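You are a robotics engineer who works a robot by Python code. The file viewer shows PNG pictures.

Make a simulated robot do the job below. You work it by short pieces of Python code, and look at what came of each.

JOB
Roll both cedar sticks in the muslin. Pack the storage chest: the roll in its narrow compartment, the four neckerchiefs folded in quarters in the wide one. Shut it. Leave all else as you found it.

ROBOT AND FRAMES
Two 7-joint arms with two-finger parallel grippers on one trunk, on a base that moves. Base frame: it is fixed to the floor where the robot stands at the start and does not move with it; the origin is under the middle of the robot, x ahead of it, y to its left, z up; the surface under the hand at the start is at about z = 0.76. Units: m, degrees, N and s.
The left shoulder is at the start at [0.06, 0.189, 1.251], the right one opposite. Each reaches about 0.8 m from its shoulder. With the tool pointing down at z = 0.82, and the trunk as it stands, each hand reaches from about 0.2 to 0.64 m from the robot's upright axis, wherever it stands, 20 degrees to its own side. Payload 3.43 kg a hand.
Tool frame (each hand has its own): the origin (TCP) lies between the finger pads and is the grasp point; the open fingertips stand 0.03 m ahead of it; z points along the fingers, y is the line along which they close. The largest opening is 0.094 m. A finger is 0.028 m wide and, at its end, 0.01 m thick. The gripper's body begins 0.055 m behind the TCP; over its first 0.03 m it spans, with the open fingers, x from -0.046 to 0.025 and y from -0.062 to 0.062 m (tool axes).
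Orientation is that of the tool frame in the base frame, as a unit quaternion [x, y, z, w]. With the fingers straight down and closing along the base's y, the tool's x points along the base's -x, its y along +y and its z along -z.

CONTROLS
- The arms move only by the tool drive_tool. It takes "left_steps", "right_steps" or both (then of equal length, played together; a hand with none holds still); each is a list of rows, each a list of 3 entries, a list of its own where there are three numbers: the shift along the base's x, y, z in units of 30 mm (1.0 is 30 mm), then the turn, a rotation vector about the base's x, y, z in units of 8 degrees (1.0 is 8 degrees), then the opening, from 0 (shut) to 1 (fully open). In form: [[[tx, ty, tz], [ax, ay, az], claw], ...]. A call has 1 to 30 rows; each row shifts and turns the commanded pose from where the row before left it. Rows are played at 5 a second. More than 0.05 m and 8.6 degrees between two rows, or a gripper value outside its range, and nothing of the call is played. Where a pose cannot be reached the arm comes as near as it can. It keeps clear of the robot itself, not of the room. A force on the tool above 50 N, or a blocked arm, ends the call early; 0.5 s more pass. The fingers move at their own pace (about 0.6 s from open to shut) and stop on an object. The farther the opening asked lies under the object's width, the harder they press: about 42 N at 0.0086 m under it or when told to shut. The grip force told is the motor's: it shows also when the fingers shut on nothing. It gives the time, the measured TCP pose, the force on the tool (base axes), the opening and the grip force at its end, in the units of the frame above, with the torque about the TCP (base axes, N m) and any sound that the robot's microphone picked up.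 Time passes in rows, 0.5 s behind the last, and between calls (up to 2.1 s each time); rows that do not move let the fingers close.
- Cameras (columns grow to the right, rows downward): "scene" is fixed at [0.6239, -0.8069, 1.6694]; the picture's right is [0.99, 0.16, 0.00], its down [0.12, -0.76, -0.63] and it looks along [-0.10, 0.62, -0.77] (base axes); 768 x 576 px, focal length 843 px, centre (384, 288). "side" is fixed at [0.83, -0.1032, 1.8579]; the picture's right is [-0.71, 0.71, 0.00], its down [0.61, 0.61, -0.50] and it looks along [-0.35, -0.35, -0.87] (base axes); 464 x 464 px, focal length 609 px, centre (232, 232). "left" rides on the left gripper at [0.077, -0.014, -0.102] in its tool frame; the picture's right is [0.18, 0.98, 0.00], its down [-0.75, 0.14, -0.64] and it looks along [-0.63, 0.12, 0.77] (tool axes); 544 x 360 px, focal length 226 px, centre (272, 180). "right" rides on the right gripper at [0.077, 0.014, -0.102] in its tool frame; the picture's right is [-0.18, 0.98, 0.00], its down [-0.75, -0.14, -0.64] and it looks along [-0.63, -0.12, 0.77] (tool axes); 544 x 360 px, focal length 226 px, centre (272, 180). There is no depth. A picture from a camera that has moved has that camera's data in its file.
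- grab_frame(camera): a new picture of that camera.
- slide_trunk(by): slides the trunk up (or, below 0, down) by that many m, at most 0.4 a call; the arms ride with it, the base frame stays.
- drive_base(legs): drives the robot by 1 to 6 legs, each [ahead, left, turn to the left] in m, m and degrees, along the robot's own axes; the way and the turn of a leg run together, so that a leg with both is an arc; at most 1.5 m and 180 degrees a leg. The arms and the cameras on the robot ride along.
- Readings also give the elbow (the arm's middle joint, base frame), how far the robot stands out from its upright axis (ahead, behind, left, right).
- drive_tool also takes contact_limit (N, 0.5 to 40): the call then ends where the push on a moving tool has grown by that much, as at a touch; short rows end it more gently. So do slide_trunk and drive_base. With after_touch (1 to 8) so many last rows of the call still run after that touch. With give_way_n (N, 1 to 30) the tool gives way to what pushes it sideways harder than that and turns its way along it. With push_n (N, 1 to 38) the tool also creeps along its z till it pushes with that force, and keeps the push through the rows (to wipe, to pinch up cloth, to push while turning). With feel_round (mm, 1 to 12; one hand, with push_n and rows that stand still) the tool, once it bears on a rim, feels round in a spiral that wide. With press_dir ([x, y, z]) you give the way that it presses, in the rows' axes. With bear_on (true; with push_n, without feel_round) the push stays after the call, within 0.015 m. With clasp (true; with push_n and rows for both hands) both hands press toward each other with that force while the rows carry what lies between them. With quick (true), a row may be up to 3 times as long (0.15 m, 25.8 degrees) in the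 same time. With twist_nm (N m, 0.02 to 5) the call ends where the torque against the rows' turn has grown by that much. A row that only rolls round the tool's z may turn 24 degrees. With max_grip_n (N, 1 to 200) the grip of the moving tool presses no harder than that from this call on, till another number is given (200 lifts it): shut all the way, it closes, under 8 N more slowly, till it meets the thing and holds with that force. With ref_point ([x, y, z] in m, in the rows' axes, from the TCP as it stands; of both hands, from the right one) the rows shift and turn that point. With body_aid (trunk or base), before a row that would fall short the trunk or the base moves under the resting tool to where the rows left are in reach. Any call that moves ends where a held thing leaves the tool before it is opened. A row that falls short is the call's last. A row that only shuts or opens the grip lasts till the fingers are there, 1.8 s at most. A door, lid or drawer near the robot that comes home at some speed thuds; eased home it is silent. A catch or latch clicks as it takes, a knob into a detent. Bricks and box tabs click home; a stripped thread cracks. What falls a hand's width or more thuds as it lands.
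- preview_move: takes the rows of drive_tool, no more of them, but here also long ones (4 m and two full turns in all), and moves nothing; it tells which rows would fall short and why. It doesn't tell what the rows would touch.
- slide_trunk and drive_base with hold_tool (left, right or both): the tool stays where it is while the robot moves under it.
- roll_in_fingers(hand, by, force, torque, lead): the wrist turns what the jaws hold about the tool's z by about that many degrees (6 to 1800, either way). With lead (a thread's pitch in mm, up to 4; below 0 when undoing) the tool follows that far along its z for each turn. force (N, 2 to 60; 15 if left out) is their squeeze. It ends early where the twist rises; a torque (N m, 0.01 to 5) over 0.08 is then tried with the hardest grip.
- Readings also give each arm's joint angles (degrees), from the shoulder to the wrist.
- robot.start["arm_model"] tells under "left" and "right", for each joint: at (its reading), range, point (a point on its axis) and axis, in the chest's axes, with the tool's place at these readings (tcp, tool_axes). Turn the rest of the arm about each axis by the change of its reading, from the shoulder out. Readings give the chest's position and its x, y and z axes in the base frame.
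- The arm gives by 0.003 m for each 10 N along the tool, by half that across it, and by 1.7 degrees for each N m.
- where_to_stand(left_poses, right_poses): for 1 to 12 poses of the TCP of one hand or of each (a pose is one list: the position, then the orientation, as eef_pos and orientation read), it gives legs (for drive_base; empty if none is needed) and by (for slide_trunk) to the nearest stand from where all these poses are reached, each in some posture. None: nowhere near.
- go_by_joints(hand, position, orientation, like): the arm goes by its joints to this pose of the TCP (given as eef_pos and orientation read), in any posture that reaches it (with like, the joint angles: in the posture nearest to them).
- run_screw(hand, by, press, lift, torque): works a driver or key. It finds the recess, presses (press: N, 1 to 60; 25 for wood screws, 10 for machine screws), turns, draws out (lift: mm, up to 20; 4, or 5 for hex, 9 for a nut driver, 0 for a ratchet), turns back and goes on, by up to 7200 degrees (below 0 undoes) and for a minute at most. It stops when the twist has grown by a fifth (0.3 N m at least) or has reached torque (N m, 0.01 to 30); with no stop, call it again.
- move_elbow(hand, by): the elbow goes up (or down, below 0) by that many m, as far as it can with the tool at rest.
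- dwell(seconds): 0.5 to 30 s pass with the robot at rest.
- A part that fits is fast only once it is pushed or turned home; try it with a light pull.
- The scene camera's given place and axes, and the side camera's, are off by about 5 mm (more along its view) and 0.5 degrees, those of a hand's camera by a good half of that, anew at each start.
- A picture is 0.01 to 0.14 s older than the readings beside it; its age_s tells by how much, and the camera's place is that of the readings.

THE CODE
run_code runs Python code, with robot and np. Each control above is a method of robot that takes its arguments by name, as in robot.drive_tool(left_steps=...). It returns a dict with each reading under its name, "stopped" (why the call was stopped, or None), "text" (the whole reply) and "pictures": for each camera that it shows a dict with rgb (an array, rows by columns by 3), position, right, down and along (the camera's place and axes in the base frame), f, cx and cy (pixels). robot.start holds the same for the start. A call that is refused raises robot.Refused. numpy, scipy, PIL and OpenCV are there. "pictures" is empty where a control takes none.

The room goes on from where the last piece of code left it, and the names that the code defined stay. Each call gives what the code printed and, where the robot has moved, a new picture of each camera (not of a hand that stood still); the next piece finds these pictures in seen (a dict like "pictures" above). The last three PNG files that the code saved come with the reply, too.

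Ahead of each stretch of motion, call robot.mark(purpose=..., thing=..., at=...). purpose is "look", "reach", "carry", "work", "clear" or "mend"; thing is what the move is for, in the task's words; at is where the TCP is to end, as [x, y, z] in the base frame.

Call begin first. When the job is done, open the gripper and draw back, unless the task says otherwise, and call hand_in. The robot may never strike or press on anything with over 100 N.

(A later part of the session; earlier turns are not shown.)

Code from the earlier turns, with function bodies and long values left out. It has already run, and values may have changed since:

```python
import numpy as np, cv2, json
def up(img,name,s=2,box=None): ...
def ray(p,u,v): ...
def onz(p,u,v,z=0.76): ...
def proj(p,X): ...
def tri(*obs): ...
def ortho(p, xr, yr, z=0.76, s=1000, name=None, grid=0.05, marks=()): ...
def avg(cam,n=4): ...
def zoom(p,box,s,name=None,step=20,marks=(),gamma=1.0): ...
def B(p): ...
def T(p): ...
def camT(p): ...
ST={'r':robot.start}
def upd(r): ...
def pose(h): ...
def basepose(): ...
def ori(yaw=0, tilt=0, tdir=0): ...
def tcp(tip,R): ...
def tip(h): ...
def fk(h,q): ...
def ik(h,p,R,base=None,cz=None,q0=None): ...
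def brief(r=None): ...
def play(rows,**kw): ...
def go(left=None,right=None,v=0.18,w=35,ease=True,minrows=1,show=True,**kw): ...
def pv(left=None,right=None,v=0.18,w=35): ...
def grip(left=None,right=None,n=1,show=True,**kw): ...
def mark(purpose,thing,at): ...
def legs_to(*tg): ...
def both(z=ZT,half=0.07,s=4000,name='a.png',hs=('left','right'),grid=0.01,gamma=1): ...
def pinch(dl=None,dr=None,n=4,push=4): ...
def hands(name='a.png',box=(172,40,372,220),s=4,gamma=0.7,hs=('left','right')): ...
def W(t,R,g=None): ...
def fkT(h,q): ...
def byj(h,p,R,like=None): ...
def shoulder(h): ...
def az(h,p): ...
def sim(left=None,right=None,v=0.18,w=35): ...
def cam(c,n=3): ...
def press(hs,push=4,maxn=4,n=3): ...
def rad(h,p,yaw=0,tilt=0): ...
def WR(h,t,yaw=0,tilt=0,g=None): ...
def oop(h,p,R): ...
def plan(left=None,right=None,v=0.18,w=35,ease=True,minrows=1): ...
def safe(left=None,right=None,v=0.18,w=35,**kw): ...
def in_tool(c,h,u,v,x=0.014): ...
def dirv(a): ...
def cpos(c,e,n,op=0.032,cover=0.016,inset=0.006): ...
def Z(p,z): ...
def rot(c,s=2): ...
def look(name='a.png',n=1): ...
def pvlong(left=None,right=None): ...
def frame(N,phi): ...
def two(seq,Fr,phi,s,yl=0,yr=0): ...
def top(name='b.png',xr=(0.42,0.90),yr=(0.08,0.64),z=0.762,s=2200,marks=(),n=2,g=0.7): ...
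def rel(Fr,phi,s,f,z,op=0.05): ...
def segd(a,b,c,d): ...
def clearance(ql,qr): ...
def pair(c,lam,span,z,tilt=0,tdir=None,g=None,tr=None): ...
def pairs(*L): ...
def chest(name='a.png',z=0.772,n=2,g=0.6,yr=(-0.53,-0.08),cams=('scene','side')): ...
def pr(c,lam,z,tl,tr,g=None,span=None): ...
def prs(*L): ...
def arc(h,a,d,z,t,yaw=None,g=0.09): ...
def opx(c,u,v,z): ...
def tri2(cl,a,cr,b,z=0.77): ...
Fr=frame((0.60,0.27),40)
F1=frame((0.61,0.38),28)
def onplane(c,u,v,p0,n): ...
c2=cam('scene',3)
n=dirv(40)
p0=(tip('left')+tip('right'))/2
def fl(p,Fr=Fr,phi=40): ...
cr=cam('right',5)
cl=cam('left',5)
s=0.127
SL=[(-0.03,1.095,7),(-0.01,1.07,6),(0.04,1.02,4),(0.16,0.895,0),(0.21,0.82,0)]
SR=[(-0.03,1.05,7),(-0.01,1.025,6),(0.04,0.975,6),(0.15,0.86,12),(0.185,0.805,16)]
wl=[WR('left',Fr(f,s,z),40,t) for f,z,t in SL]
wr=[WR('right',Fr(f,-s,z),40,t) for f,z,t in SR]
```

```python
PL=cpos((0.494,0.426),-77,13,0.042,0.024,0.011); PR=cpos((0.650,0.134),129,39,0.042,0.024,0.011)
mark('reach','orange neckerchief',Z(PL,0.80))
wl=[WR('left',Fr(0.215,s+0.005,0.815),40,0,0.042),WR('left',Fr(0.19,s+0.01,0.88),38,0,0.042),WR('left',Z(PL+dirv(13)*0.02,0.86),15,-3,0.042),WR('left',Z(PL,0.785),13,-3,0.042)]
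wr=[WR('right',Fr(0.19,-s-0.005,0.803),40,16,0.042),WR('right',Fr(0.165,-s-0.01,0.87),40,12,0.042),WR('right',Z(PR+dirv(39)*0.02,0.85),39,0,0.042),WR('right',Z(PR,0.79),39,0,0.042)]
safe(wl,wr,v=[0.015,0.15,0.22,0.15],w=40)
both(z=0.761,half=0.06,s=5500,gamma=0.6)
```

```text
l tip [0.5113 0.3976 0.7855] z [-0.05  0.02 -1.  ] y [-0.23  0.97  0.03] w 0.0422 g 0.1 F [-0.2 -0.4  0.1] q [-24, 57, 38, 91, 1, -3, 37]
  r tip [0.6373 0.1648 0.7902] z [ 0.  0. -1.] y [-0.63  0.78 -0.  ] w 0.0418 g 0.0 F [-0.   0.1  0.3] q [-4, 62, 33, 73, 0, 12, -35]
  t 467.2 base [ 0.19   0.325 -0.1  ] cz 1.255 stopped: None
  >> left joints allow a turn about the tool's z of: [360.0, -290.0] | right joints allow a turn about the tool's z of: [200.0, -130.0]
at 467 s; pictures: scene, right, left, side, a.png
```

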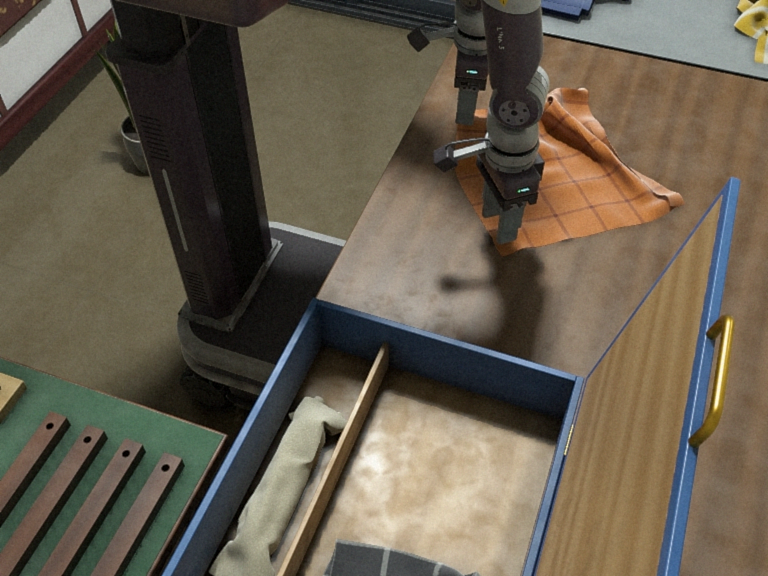

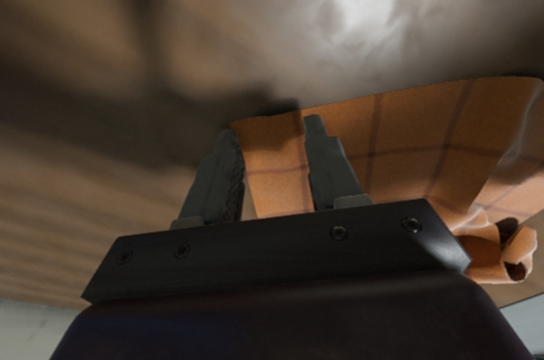

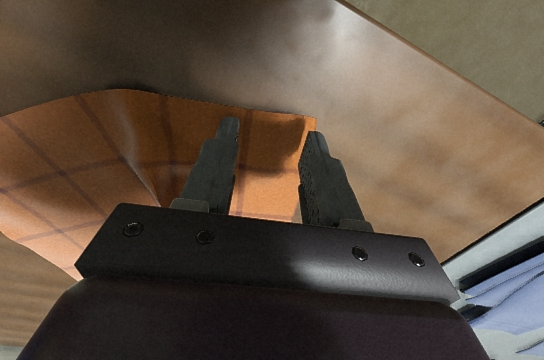

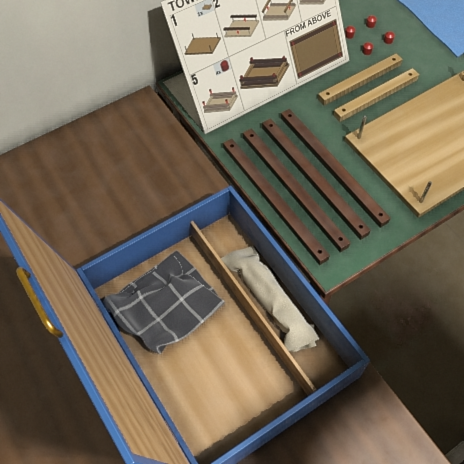

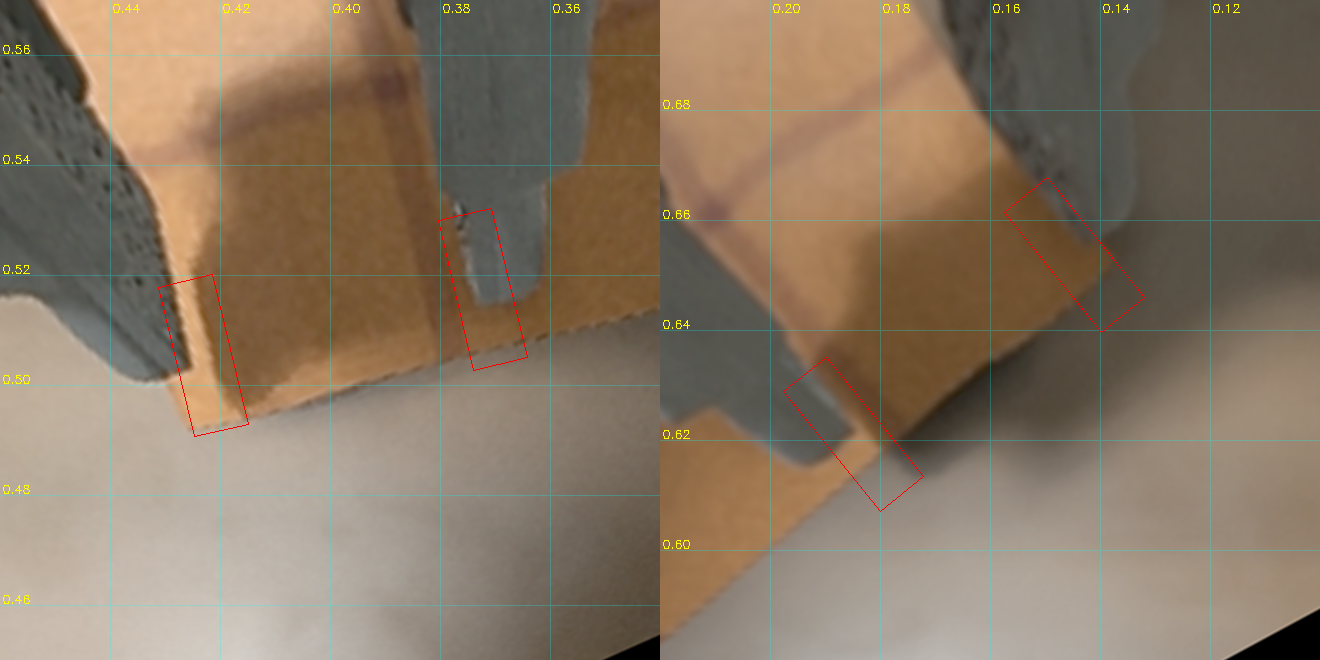

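```python
PR2=PR+dirv(39)*0.004+dirv(129)*0.002
safe([WR('left',Z(PL+dirv(13)*0.001,0.763),13,0,0.042)],[WR('right',Z(PR2,0.768),39,0,0.042)],v=0.06,show=False)
press(['left','right'],push=10)
r=pinch(np.zeros(3),np.zeros(3),push=10)
if min(r['left_width'],r['right_width'])>0.001:
    mark('work','orange neckerchief',Fr(-0.03,0,1.17))
    F1=frame((0.59,0.29),32)
    wl=[WR('left',F1(0.0,0.122,0.85),25,0),WR('left',F1(0.02,0.118,1.0),35,3),WR('left',Fr(-0.03,0.118,1.135),40,8)]
    wr=[WR('right',F1(0.0,-0.122,0.85),35,0),WR('right',F1(0.02,-0.118,1.0),37,3),WR('right',Fr(-0.03,-0.118,1.135),40,8)]
    safe(wl,wr,v=0.18,show=False)
    r=go([WR('left',Fr(-0.03,0.135,1.135),40,8)],[WR('right',Fr(-0.03,-0.135,1.135),40,8)],v=0.03,contact_limit=1.5)
    print(np.linalg.norm(tip('left')-tip('right')))
hands('a.png',box=(0,0,544,240),s=1.6,gamma=0.6)
```

```text
press [np.float64(11.1), np.float64(11.1)] [np.float64(0.7605), np.float64(0.7632)]
  l tip [0.5149 0.3953 0.7605] z [ 0.01 -0.01 -1.  ] y [-0.23  0.97 -0.01] w 0.0029 g 4.4 F [ 3.7 -7.2  6.6] q [-24, 61, 40, 87, -1, -9, 38]
  r tip [0.6392 0.1708 0.7633] z [ 0.  0. -1.] y [-0.63  0.78  0.  ] w 0.0023 g 17.0 F [-4.   5.2 12.3] q [-5, 68, 32, 68, 1, 12, -34]
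  t 480.7 base [ 0.19   0.325 -0.1  ] cz 1.255 stopped: None
  >> left joints allow a turn about the tool's z of: [360.0, -130.0] | right joints allow a turn about the tool's z of: [200.0, -140.0]
  l tip [0.495  0.3456 1.1318] z [ 0.11 -0.08 -0.99] y [-0.63  0.77 -0.13] w 0.0021 g 42.1 F [ 0.6 -1.7 -0.2] q [-34, -3, 20, 126, 0, 30, 74]
  r tip [0.6565 0.1541 1.1328] z [ 0.14  0.   -0.99] y [-0.64  0.76 -0.09] w 0.0021 g 16.1 F [-1.1  1.5  0. ] q [-3, 10, 27, 96, 0, 40, -37]
  t 485.5 base [ 0.19   0.325 -0.1  ] cz 1.258 stopped: stopped in row 3 (left hand): the force on the tool changed by as much as was asked; the commanded pose now lies on the row's line, as far along as the tool got
  >> left joints allow a turn about the tool's z of: [240.0, -90.0] | right joints allow a turn about the tool's z of: [210.0, -130.0] | stopped in row 3 (left hand): the force on the tool changed by as much as was asked; the commanded pose now lies on the row's line, as far along as the tool got
0.25052315037706646
at 486 s; pictures: scene, right, left, side, a.png
```

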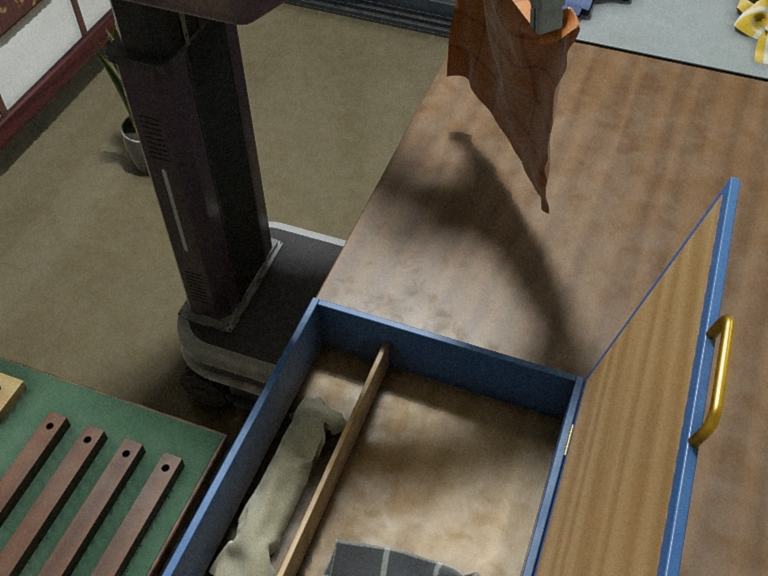

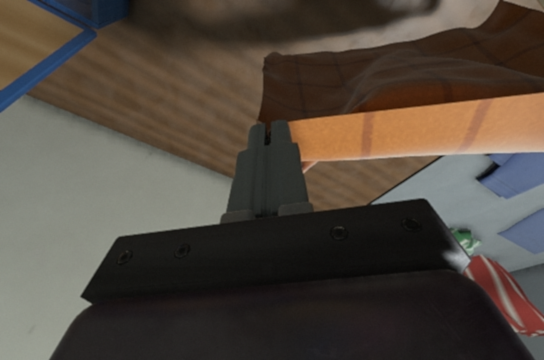

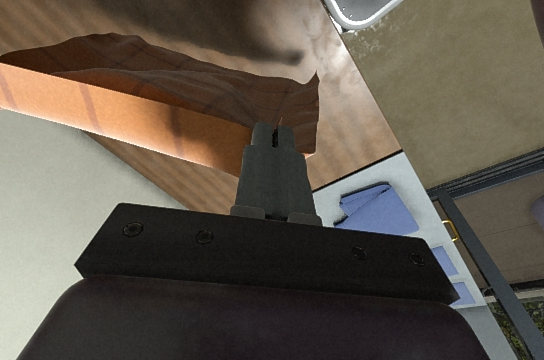

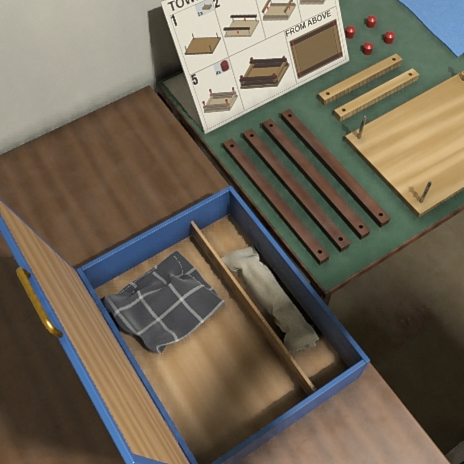

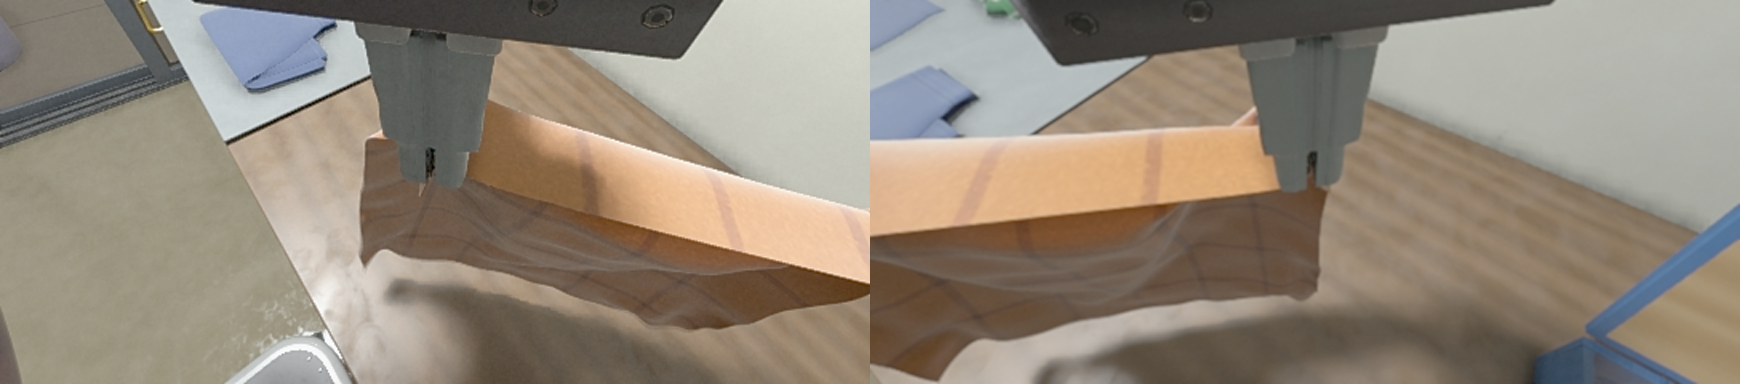

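```python
s=0.123
S=[(-0.045,1.108,7),(-0.035,1.086,6),(0.012,1.04,4),(0.155,0.895,3)]
wl,wr=two(S,Fr,40,s)
mark('work','orange neckerchief',Fr(0.155,0,0.925))
safe(wl,wr,v=0.13)
c=top(xr=(0.42,0.90),yr=(0.0,0.60),s=1700)
hands('a.png',box=(0,0,544,240),s=1.6,gamma=0.6)
```

```text
l tip [0.6405 0.4645 0.8949] z [ 0.06 -0.01 -1.  ] y [-0.65  0.76 -0.04] w 0.0021 g 41.6 F [-0.3 -0.8 -0.3] q [-7, 43, 30, 92, 0, 12, 48]
  r tip [0.7987 0.2759 0.8942] z [ 0.05  0.01 -1.  ] y [-0.64  0.77 -0.03] w 0.0021 g 16.9 F [-0.2  0.2  0. ] q [-15, 75, 12, 41, 0, 50, -26]
  t 490.2 base [ 0.19   0.325 -0.1  ] cz 1.2506 stopped: None
  >> left joints allow a turn about the tool's z of: [220.0, -120.0] | right joints allow a turn about the tool's z of: [190.0, -140.0]
at 490 s; pictures: scene, right, left, side, b.png, a.png
```

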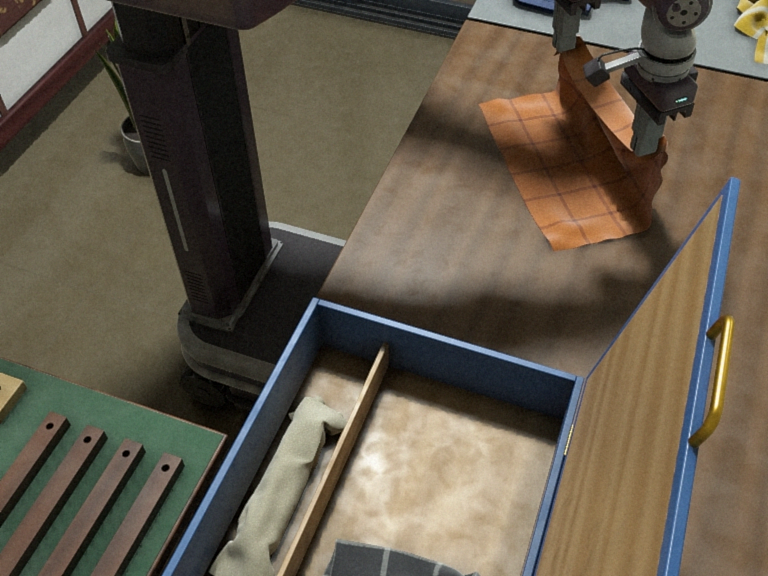

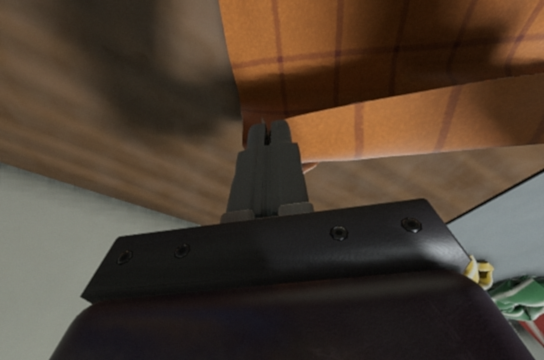

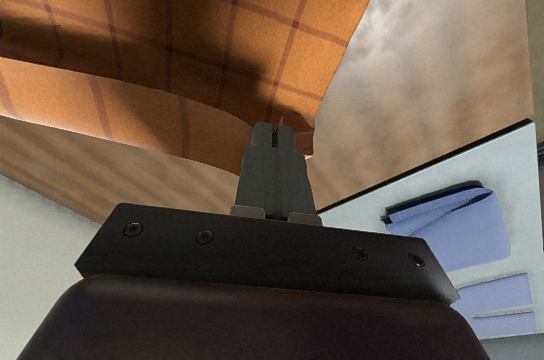

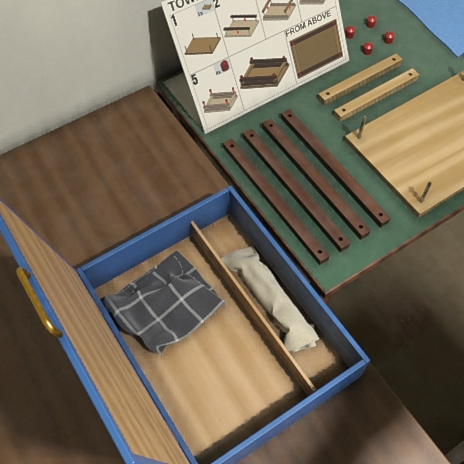

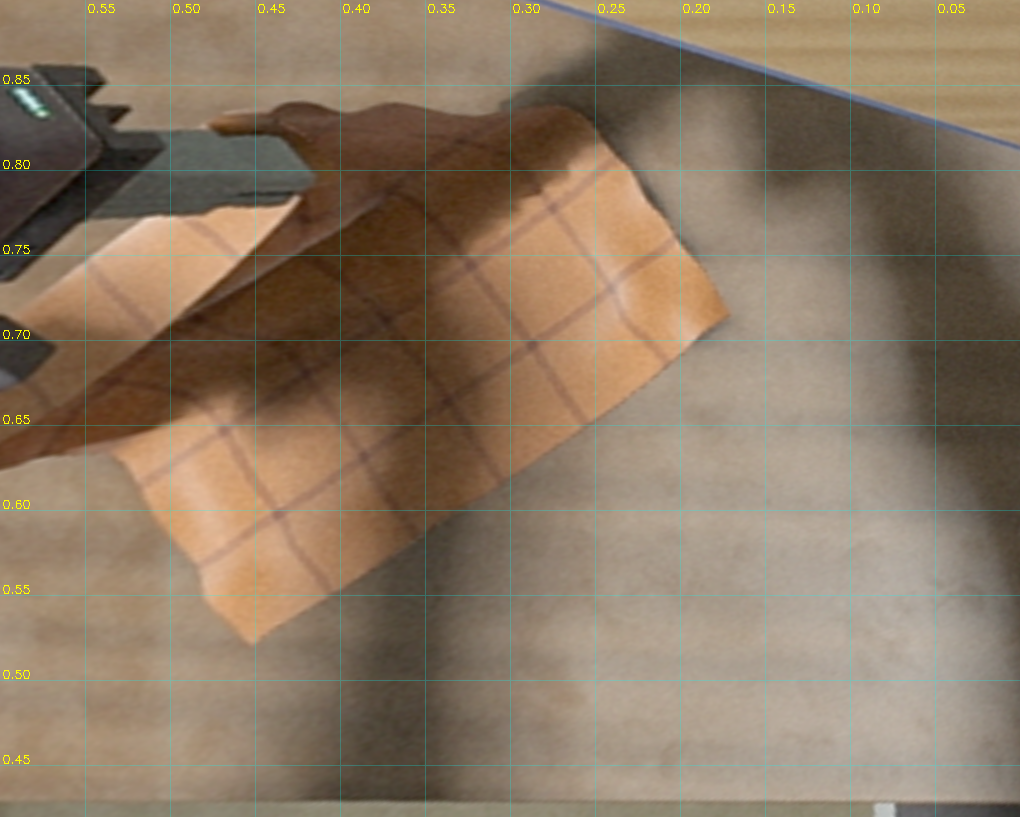

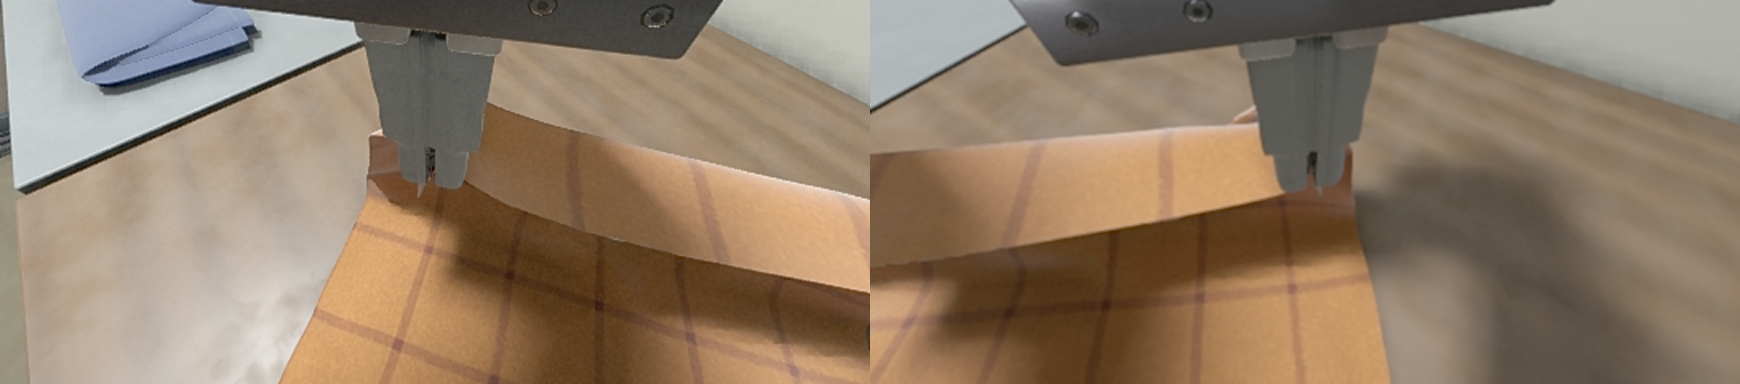

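```python
phi=34.3; F2=frame((0.618,0.307),phi)
wl,wr=two([(0.112,0.885,0),(0.075,0.842,0),(0.042,0.795,0),(0.030,0.774,0)],F2,phi,s)
mark('work','orange neckerchief',F2(0.03,0,0.80))
safe(wl,wr,v=0.11,show=False)
both(z=0.762,half=0.06,s=5000,gamma=0.6,name='c.png')
wl,wr=rel(F2,phi,s,0.030,0.774)
mark('clear','orange neckerchief',F2(0.03,0,0.87))
safe(wl[1:],wr[1:],v=[0.035,0.12])
c=top(xr=(0.42,0.90),yr=(0.0,0.60),s=1700)
hands('a.png',box=(0,0,544,240),s=1.6,gamma=0.6)
```

```text
l tip [0.5593 0.446  0.8441] z [-0. -0. -1.] y [-0.57  0.82  0.  ] w 0.0502 g 0.1 F [-0.1 -0.3 -0.1] q [-12, 40, 46, 91, 1, 3, 46]
  r tip [0.7262 0.2019 0.8449] z [ 0.  0. -1.] y [-0.56  0.83  0.  ] w 0.0496 g 0.1 F [-0.1  0.1  0.2] q [-8, 63, 26, 58, 1, 33, -27]
  t 496.0 base [ 0.19   0.325 -0.1  ] cz 1.2506 stopped: None
  >> left joints allow a turn about the tool's z of: [360.0, -290.0] | right joints allow a turn about the tool's z of: [190.0, -140.0]
at 496 s; pictures: scene, right, left, side, c.png, b.png, a.png
```

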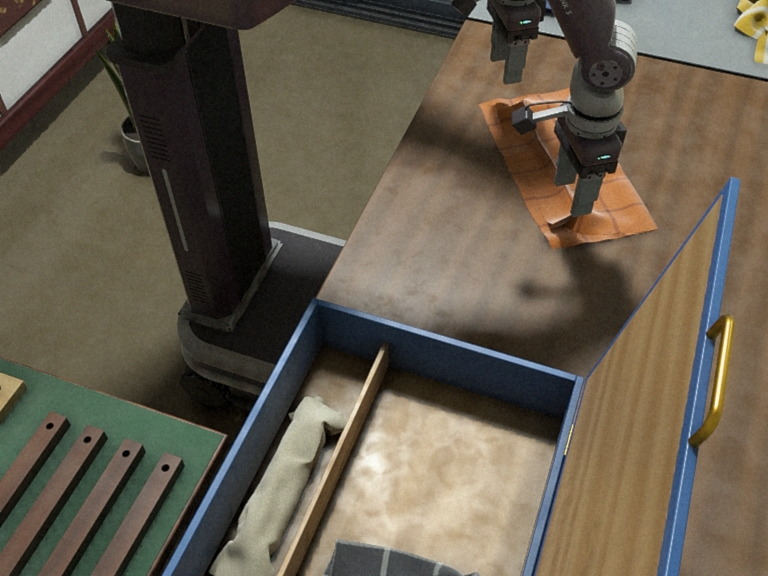

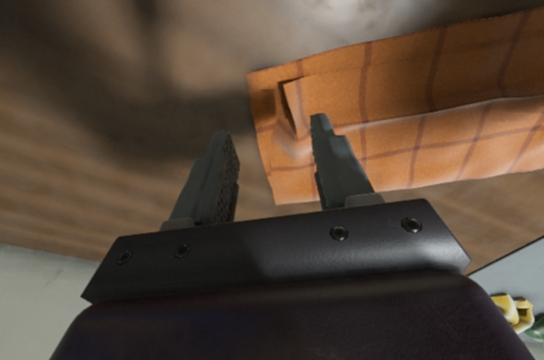

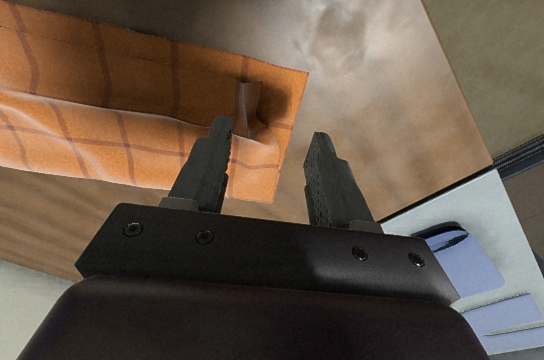

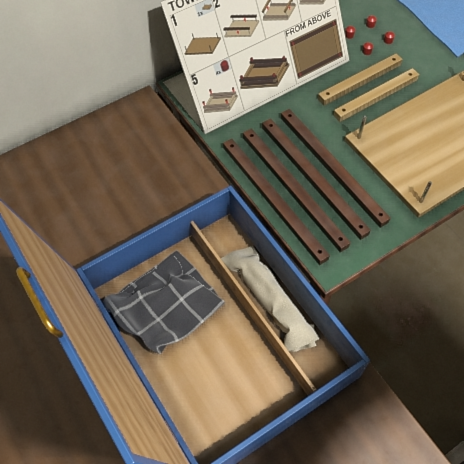

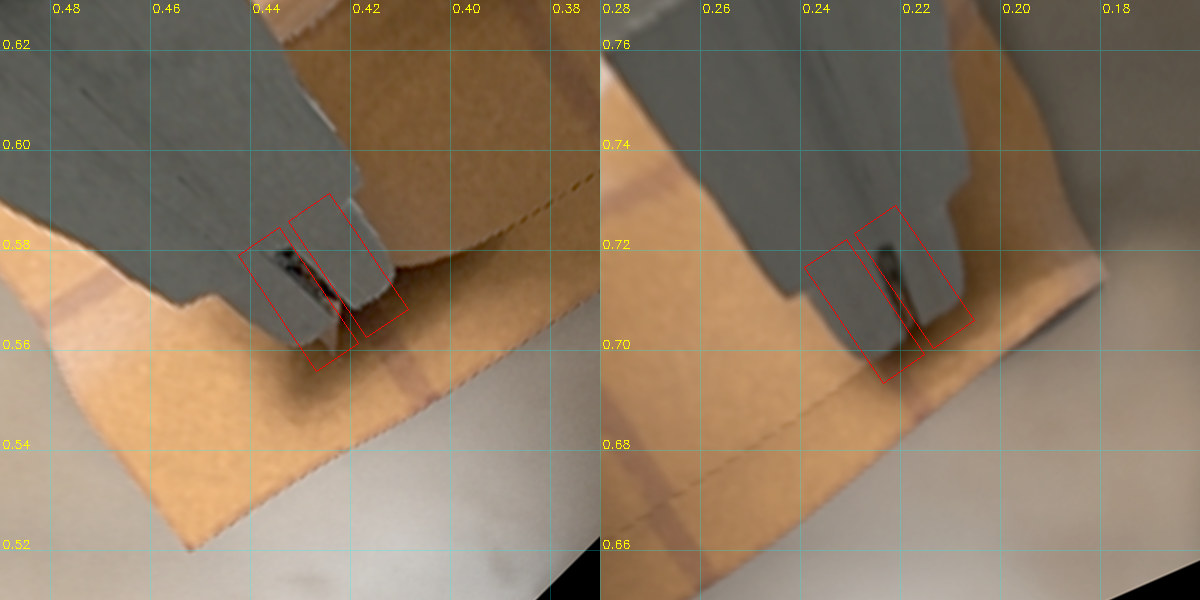

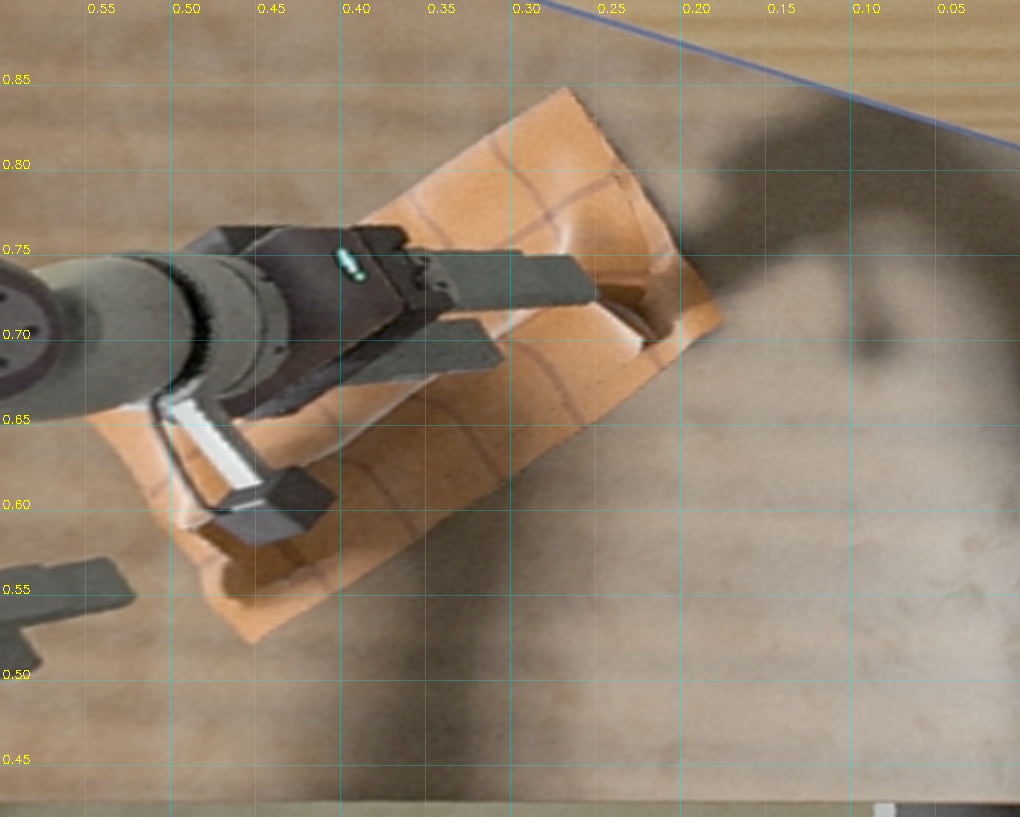

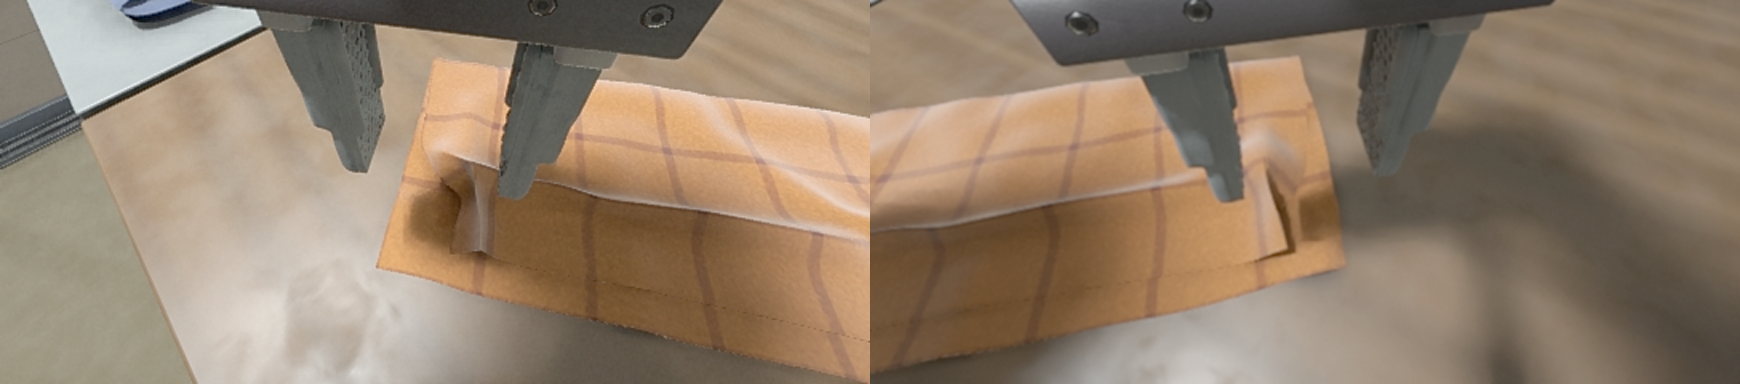

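```python
mark('reach','orange neckerchief',F2(0.012,0,0.80))
wl=[WR('left',[0.62,0.47,0.865],-30,0,0.046),WR('left',[0.70,0.46,0.86],-95,0,0.044),WR('left',F2(0.160,0,0.805),phi-180,2,0.042)]
wr=[WR('right',[0.70,0.22,0.85],phi,0,0.046),WR('right',[0.66,0.26,0.84],phi,0,0.044),WR('right',F2(0.011,0,0.795),phi,0,0.042)]
safe(wl,wr,v=0.15,w=60)
print(clearance(ST['r']['left_joint angles'],ST['r']['right_joint angles']))
both(z=0.762,half=0.07,s=5000,gamma=0.6)
hands('b.png',box=(0,0,544,240),s=1.6,gamma=0.6)
```

```text
l tip [0.7503 0.3969 0.8046] z [ 0.03 -0.   -1.  ] y [ 0.56 -0.83  0.02] w 0.0412 g 0.1 F [-0.5 -0.2  0.3] q [-13, 78, 18, 46, 0, 36, -132]
  r tip [0.6273 0.3142 0.7949] z [-0.01 -0.   -1.  ] y [-0.56  0.83 -0.  ] w 0.0437 g 0.0 F [-0.1 -0.   0.4] q [-26, 62, 34, 65, 0, 20, -8]
  t 501.2 base [ 0.19   0.325 -0.1  ] cz 1.2506 stopped: None
  >> left joints allow a turn about the tool's z of: [40.0, -300.0] | right joints allow a turn about the tool's z of: [180.0, -160.0]
0.132
at 501 s; pictures: scene, right, left, side, a.png, b.png
```

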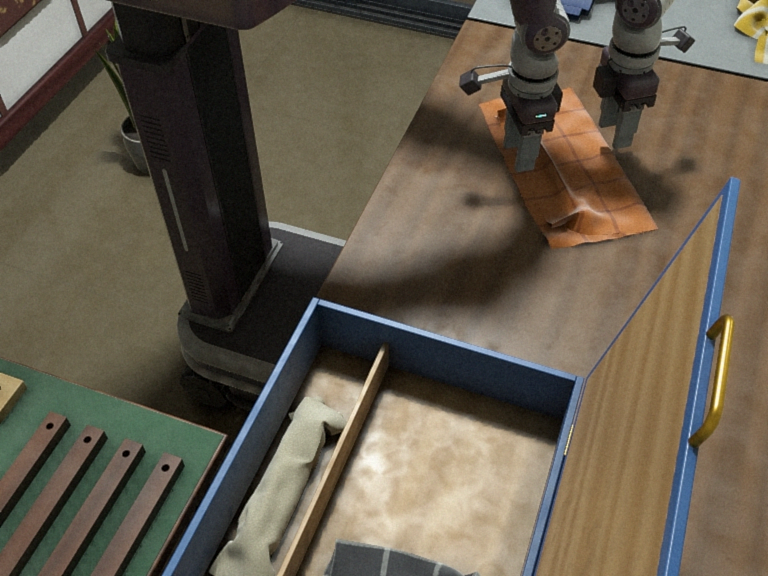

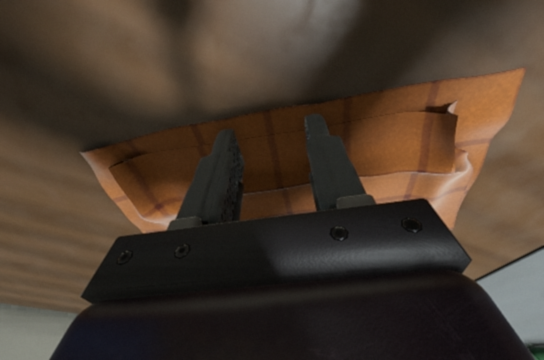

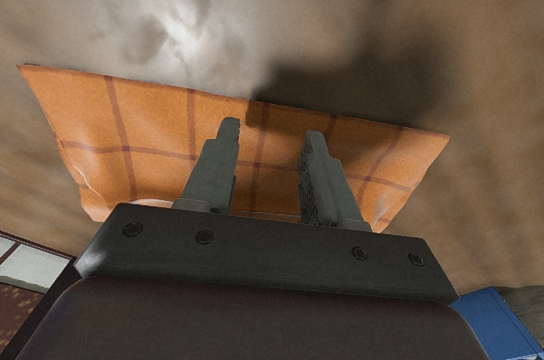

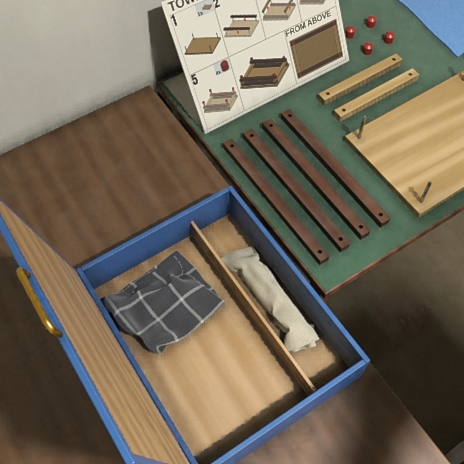

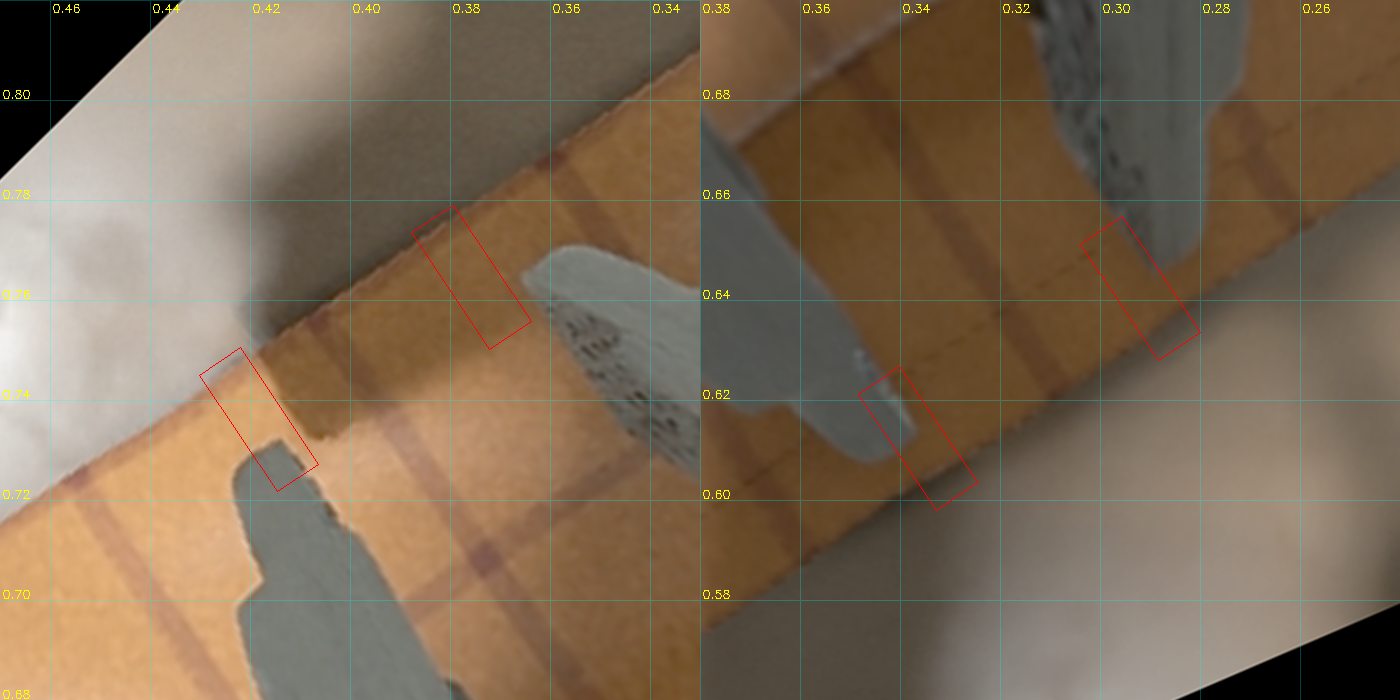

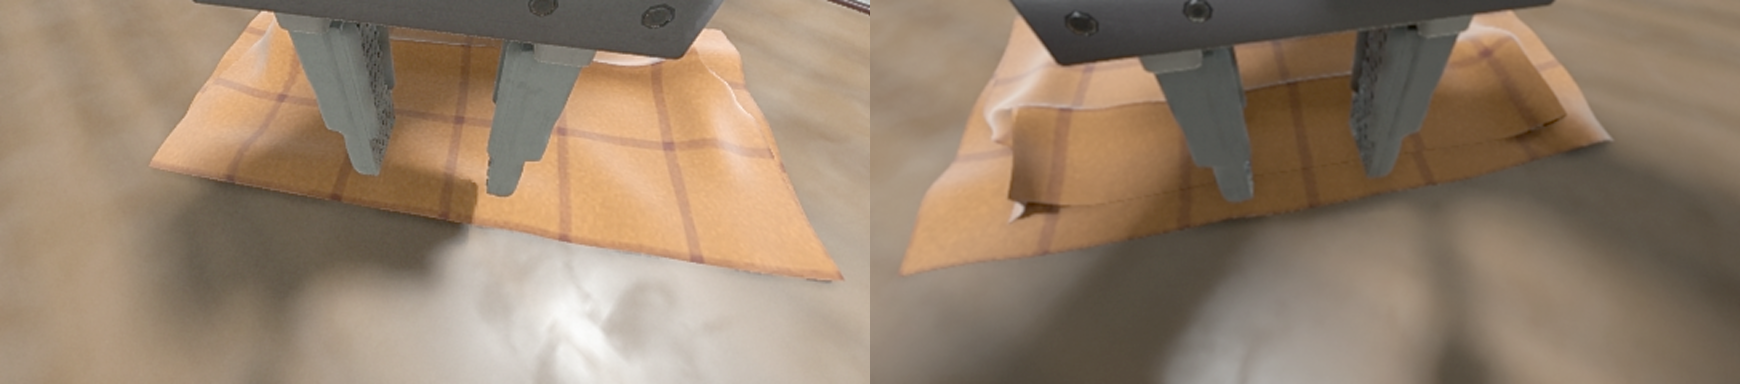

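```python
PL=np.array([0.747,0.400,0]); PR=np.array([0.630,0.3145,0])
safe([WR('left',Z(PL,0.764),phi-180,0,0.042)],[WR('right',Z(PR,0.769),phi,5,0.042)],v=0.06,show=False)
press(['left','right'],push=10)
r=pinch(np.zeros(3),np.zeros(3),push=10)
if min(r['left_width'],r['right_width'])>0.001:
    mark('work','orange neckerchief',[0.69,0.355,0.85])
    safe([WR('left',Z(PL-dirv(phi)*0.002,0.82),phi-180,0)],[WR('right',Z(PR+dirv(phi)*0.002,0.823),phi,3)],v=0.08)
hands('b.png',box=(72,0,472,240),s=2.2,gamma=0.6)
c2=cam('scene',2); zoom(c2,(460,60,680,260),4.5,gamma=0.6,name='a.png');
```

```text
press [np.float64(11.9), np.float64(10.0)] [np.float64(0.7594), np.float64(0.7644)]
  l tip [0.7477 0.3998 0.7594] z [-0.   -0.01 -1.  ] y [ 0.57 -0.82  0.  ] w 0.0021 g 11.0 F [-2.6 -0.6 11.5] q [-13, 92, 12, 35, 0, 41, -133]
  r tip [0.6319 0.3158 0.7648] z [ 0.09  0.04 -0.99] y [-0.56  0.83 -0.02] w 0.0021 g 9.9 F [1.6 0.4 7.9] q [-25, 66, 36, 63, -1, 10, -8]
  t 510.7 base [ 0.19   0.325 -0.1  ] cz 1.2506 stopped: None
  >> left joints allow a turn about the tool's z of: [40.0, -300.0] | right joints allow a turn about the tool's z of: [180.0, -160.0]
  l tip [0.7448 0.399  0.8151] z [ 0. -0. -1.] y [ 0.56 -0.83  0.  ] w 0.0021 g 10.2 F [-0.4 -0.6  0. ] q [-13, 76, 19, 47, 0, 38, -133]
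  r tip [0.6301 0.3141 0.8185] z [ 0.04  0.02 -1.  ] y [-0.57  0.82 -0.01] w 0.0021 g 10.2 F [0.3 0.5 0.1] q [-26, 56, 36, 70, -1, 16, -9]
  t 512.2 base [ 0.19   0.325 -0.1  ] cz 1.2507 stopped: None
  >> left joints allow a turn about the tool's z of: [40.0, -300.0] | right joints allow a turn about the tool's z of: [180.0, -160.0]
at 512 s; pictures: scene, right, left, side, b.png, a.png
```

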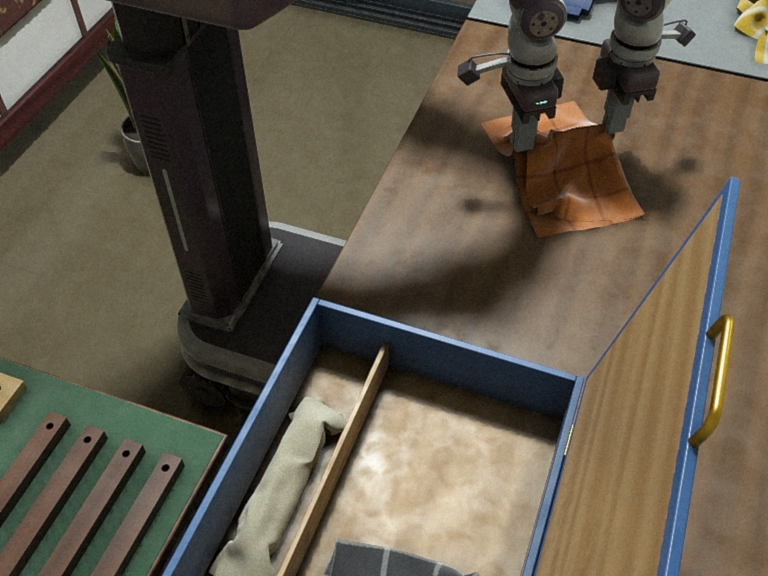

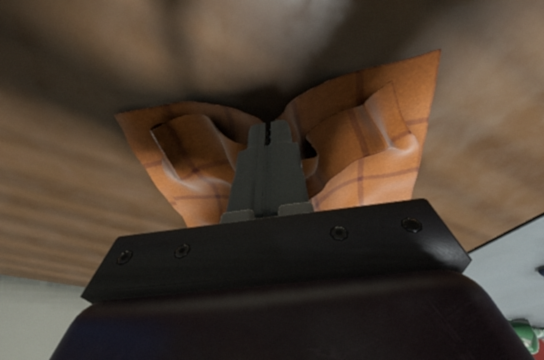

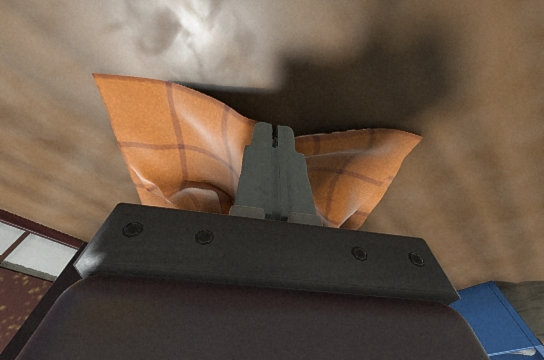

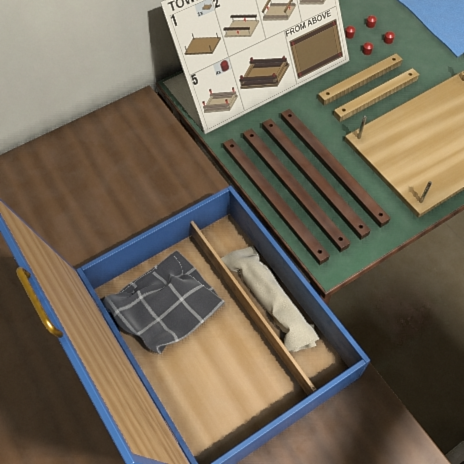

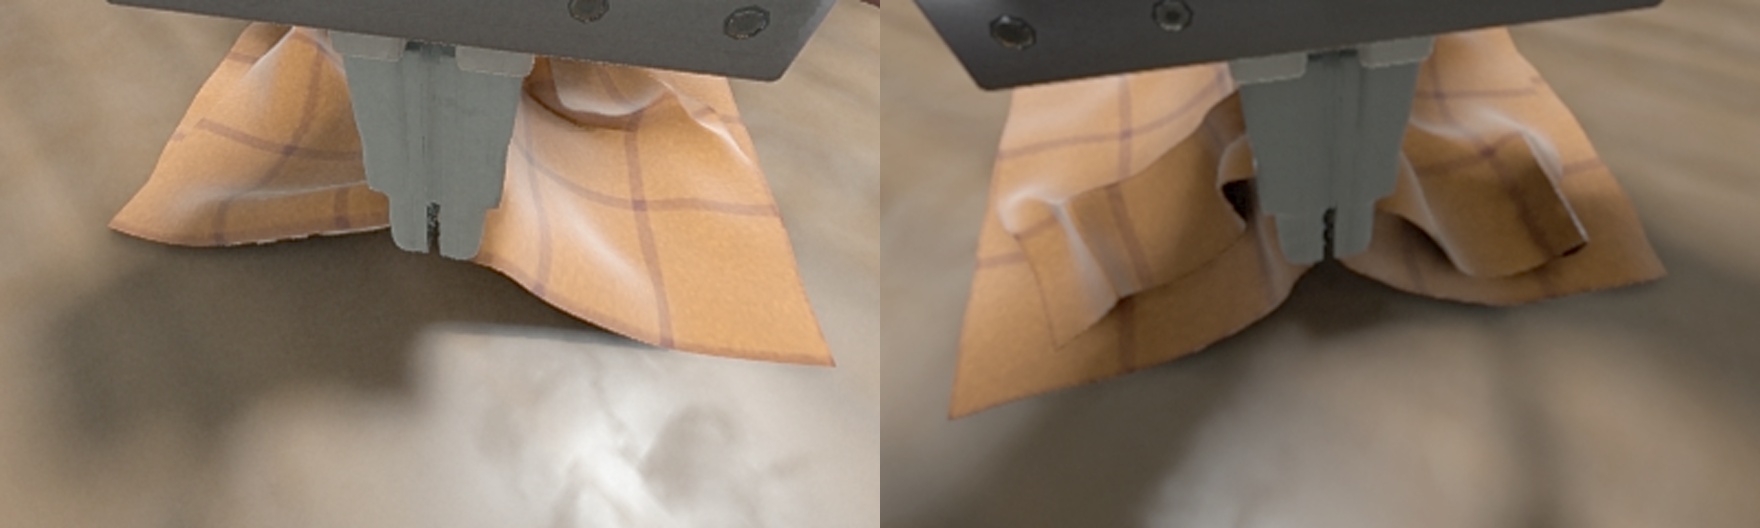

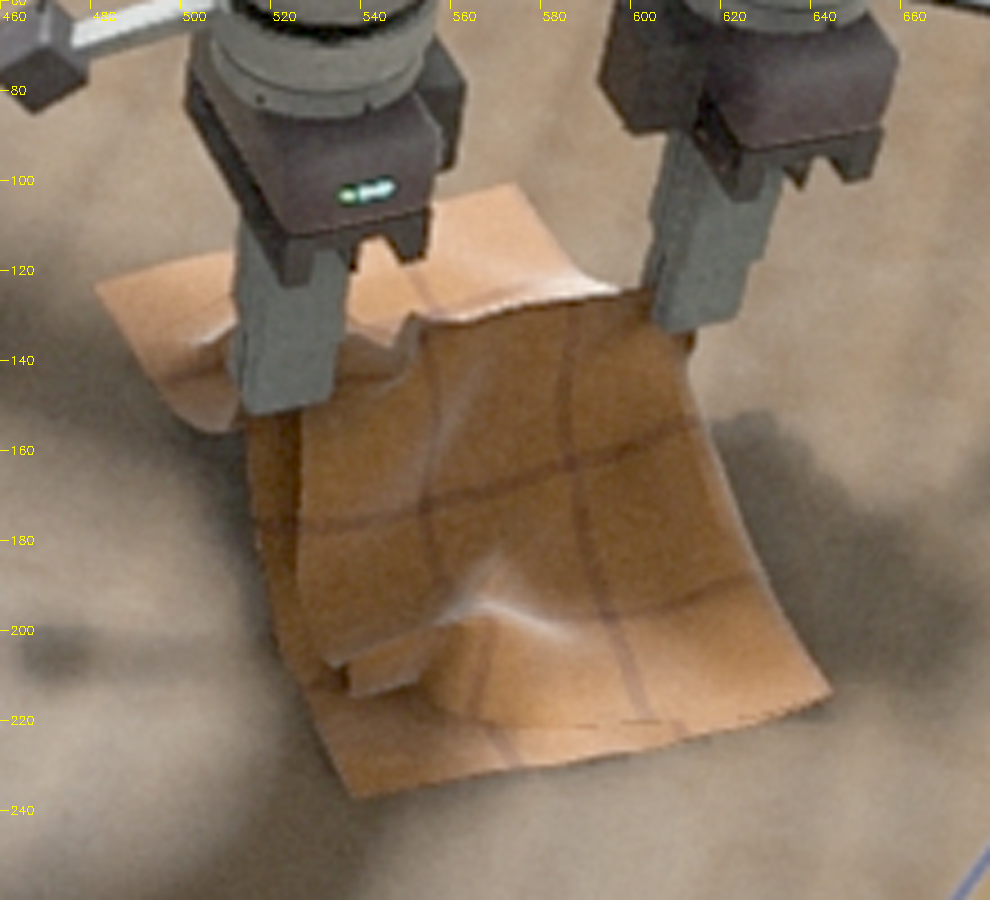

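```python
sp=0.141
mark('carry','orange neckerchief',[0.66,-0.05,1.06])
wl,wr=prs(((0.68,0.35),40,0.92,0,0),((0.63,0.32),65,1.0,0,0),((0.59,0.30),92,1.03,0,0))
safe(wl,wr,v=0.16,w=40,show=False)
r=upd(robot.drive_base(legs=legs_to([0.30,0.12,-25]))); brief(r)
hands('b.png',box=(72,0,472,240),s=2.2,gamma=0.6)
vc=-0.208
wl,wr=prs(((0.56,-0.15),78,1.025,3,0),((0.52,vc+0.01),85,1.0,3,0),((0.515,vc),88,0.962,3,0),((0.575,vc),90,0.93,5,0),((0.64,vc),90,0.885,6,4))
sim(wl,wr); pv(wl,wr)
```

```text
l tip [ 0.6799 -0.0044  1.0305] z [-0.  0. -1.] y [ 0.92 -0.39 -0.  ] w 0.0021 g 10.6 F [-0.6 -0.2  0.3] q [-23, 17, 33, 98, 0, 32, -65]
  r tip [ 0.6248 -0.1345  1.0304] z [-0.    0.01 -1.  ] y [-0.92  0.4   0.  ] w 0.0021 g 10.1 F [0.1 0.1 0. ] q [-15, 15, 34, 100, 0, 31, -77]
  t 517.6 base [  0.305   0.122 -25.2  ] cz 1.2507 stopped: None
left [(0, 30, -51), (0, 28, -34), (0, 29, -18), (0, 23, -14), (0, 20, -21), (0, 19, -26)]
right [(1, 27, -89), (0, 24, -105), (0, 21, -124), (0, 15, -129), (0, 18, -123), (0, 17, -120)]
12 rows: every row is in reach
at 519 s; pictures: scene, right, left, side, b.png
```

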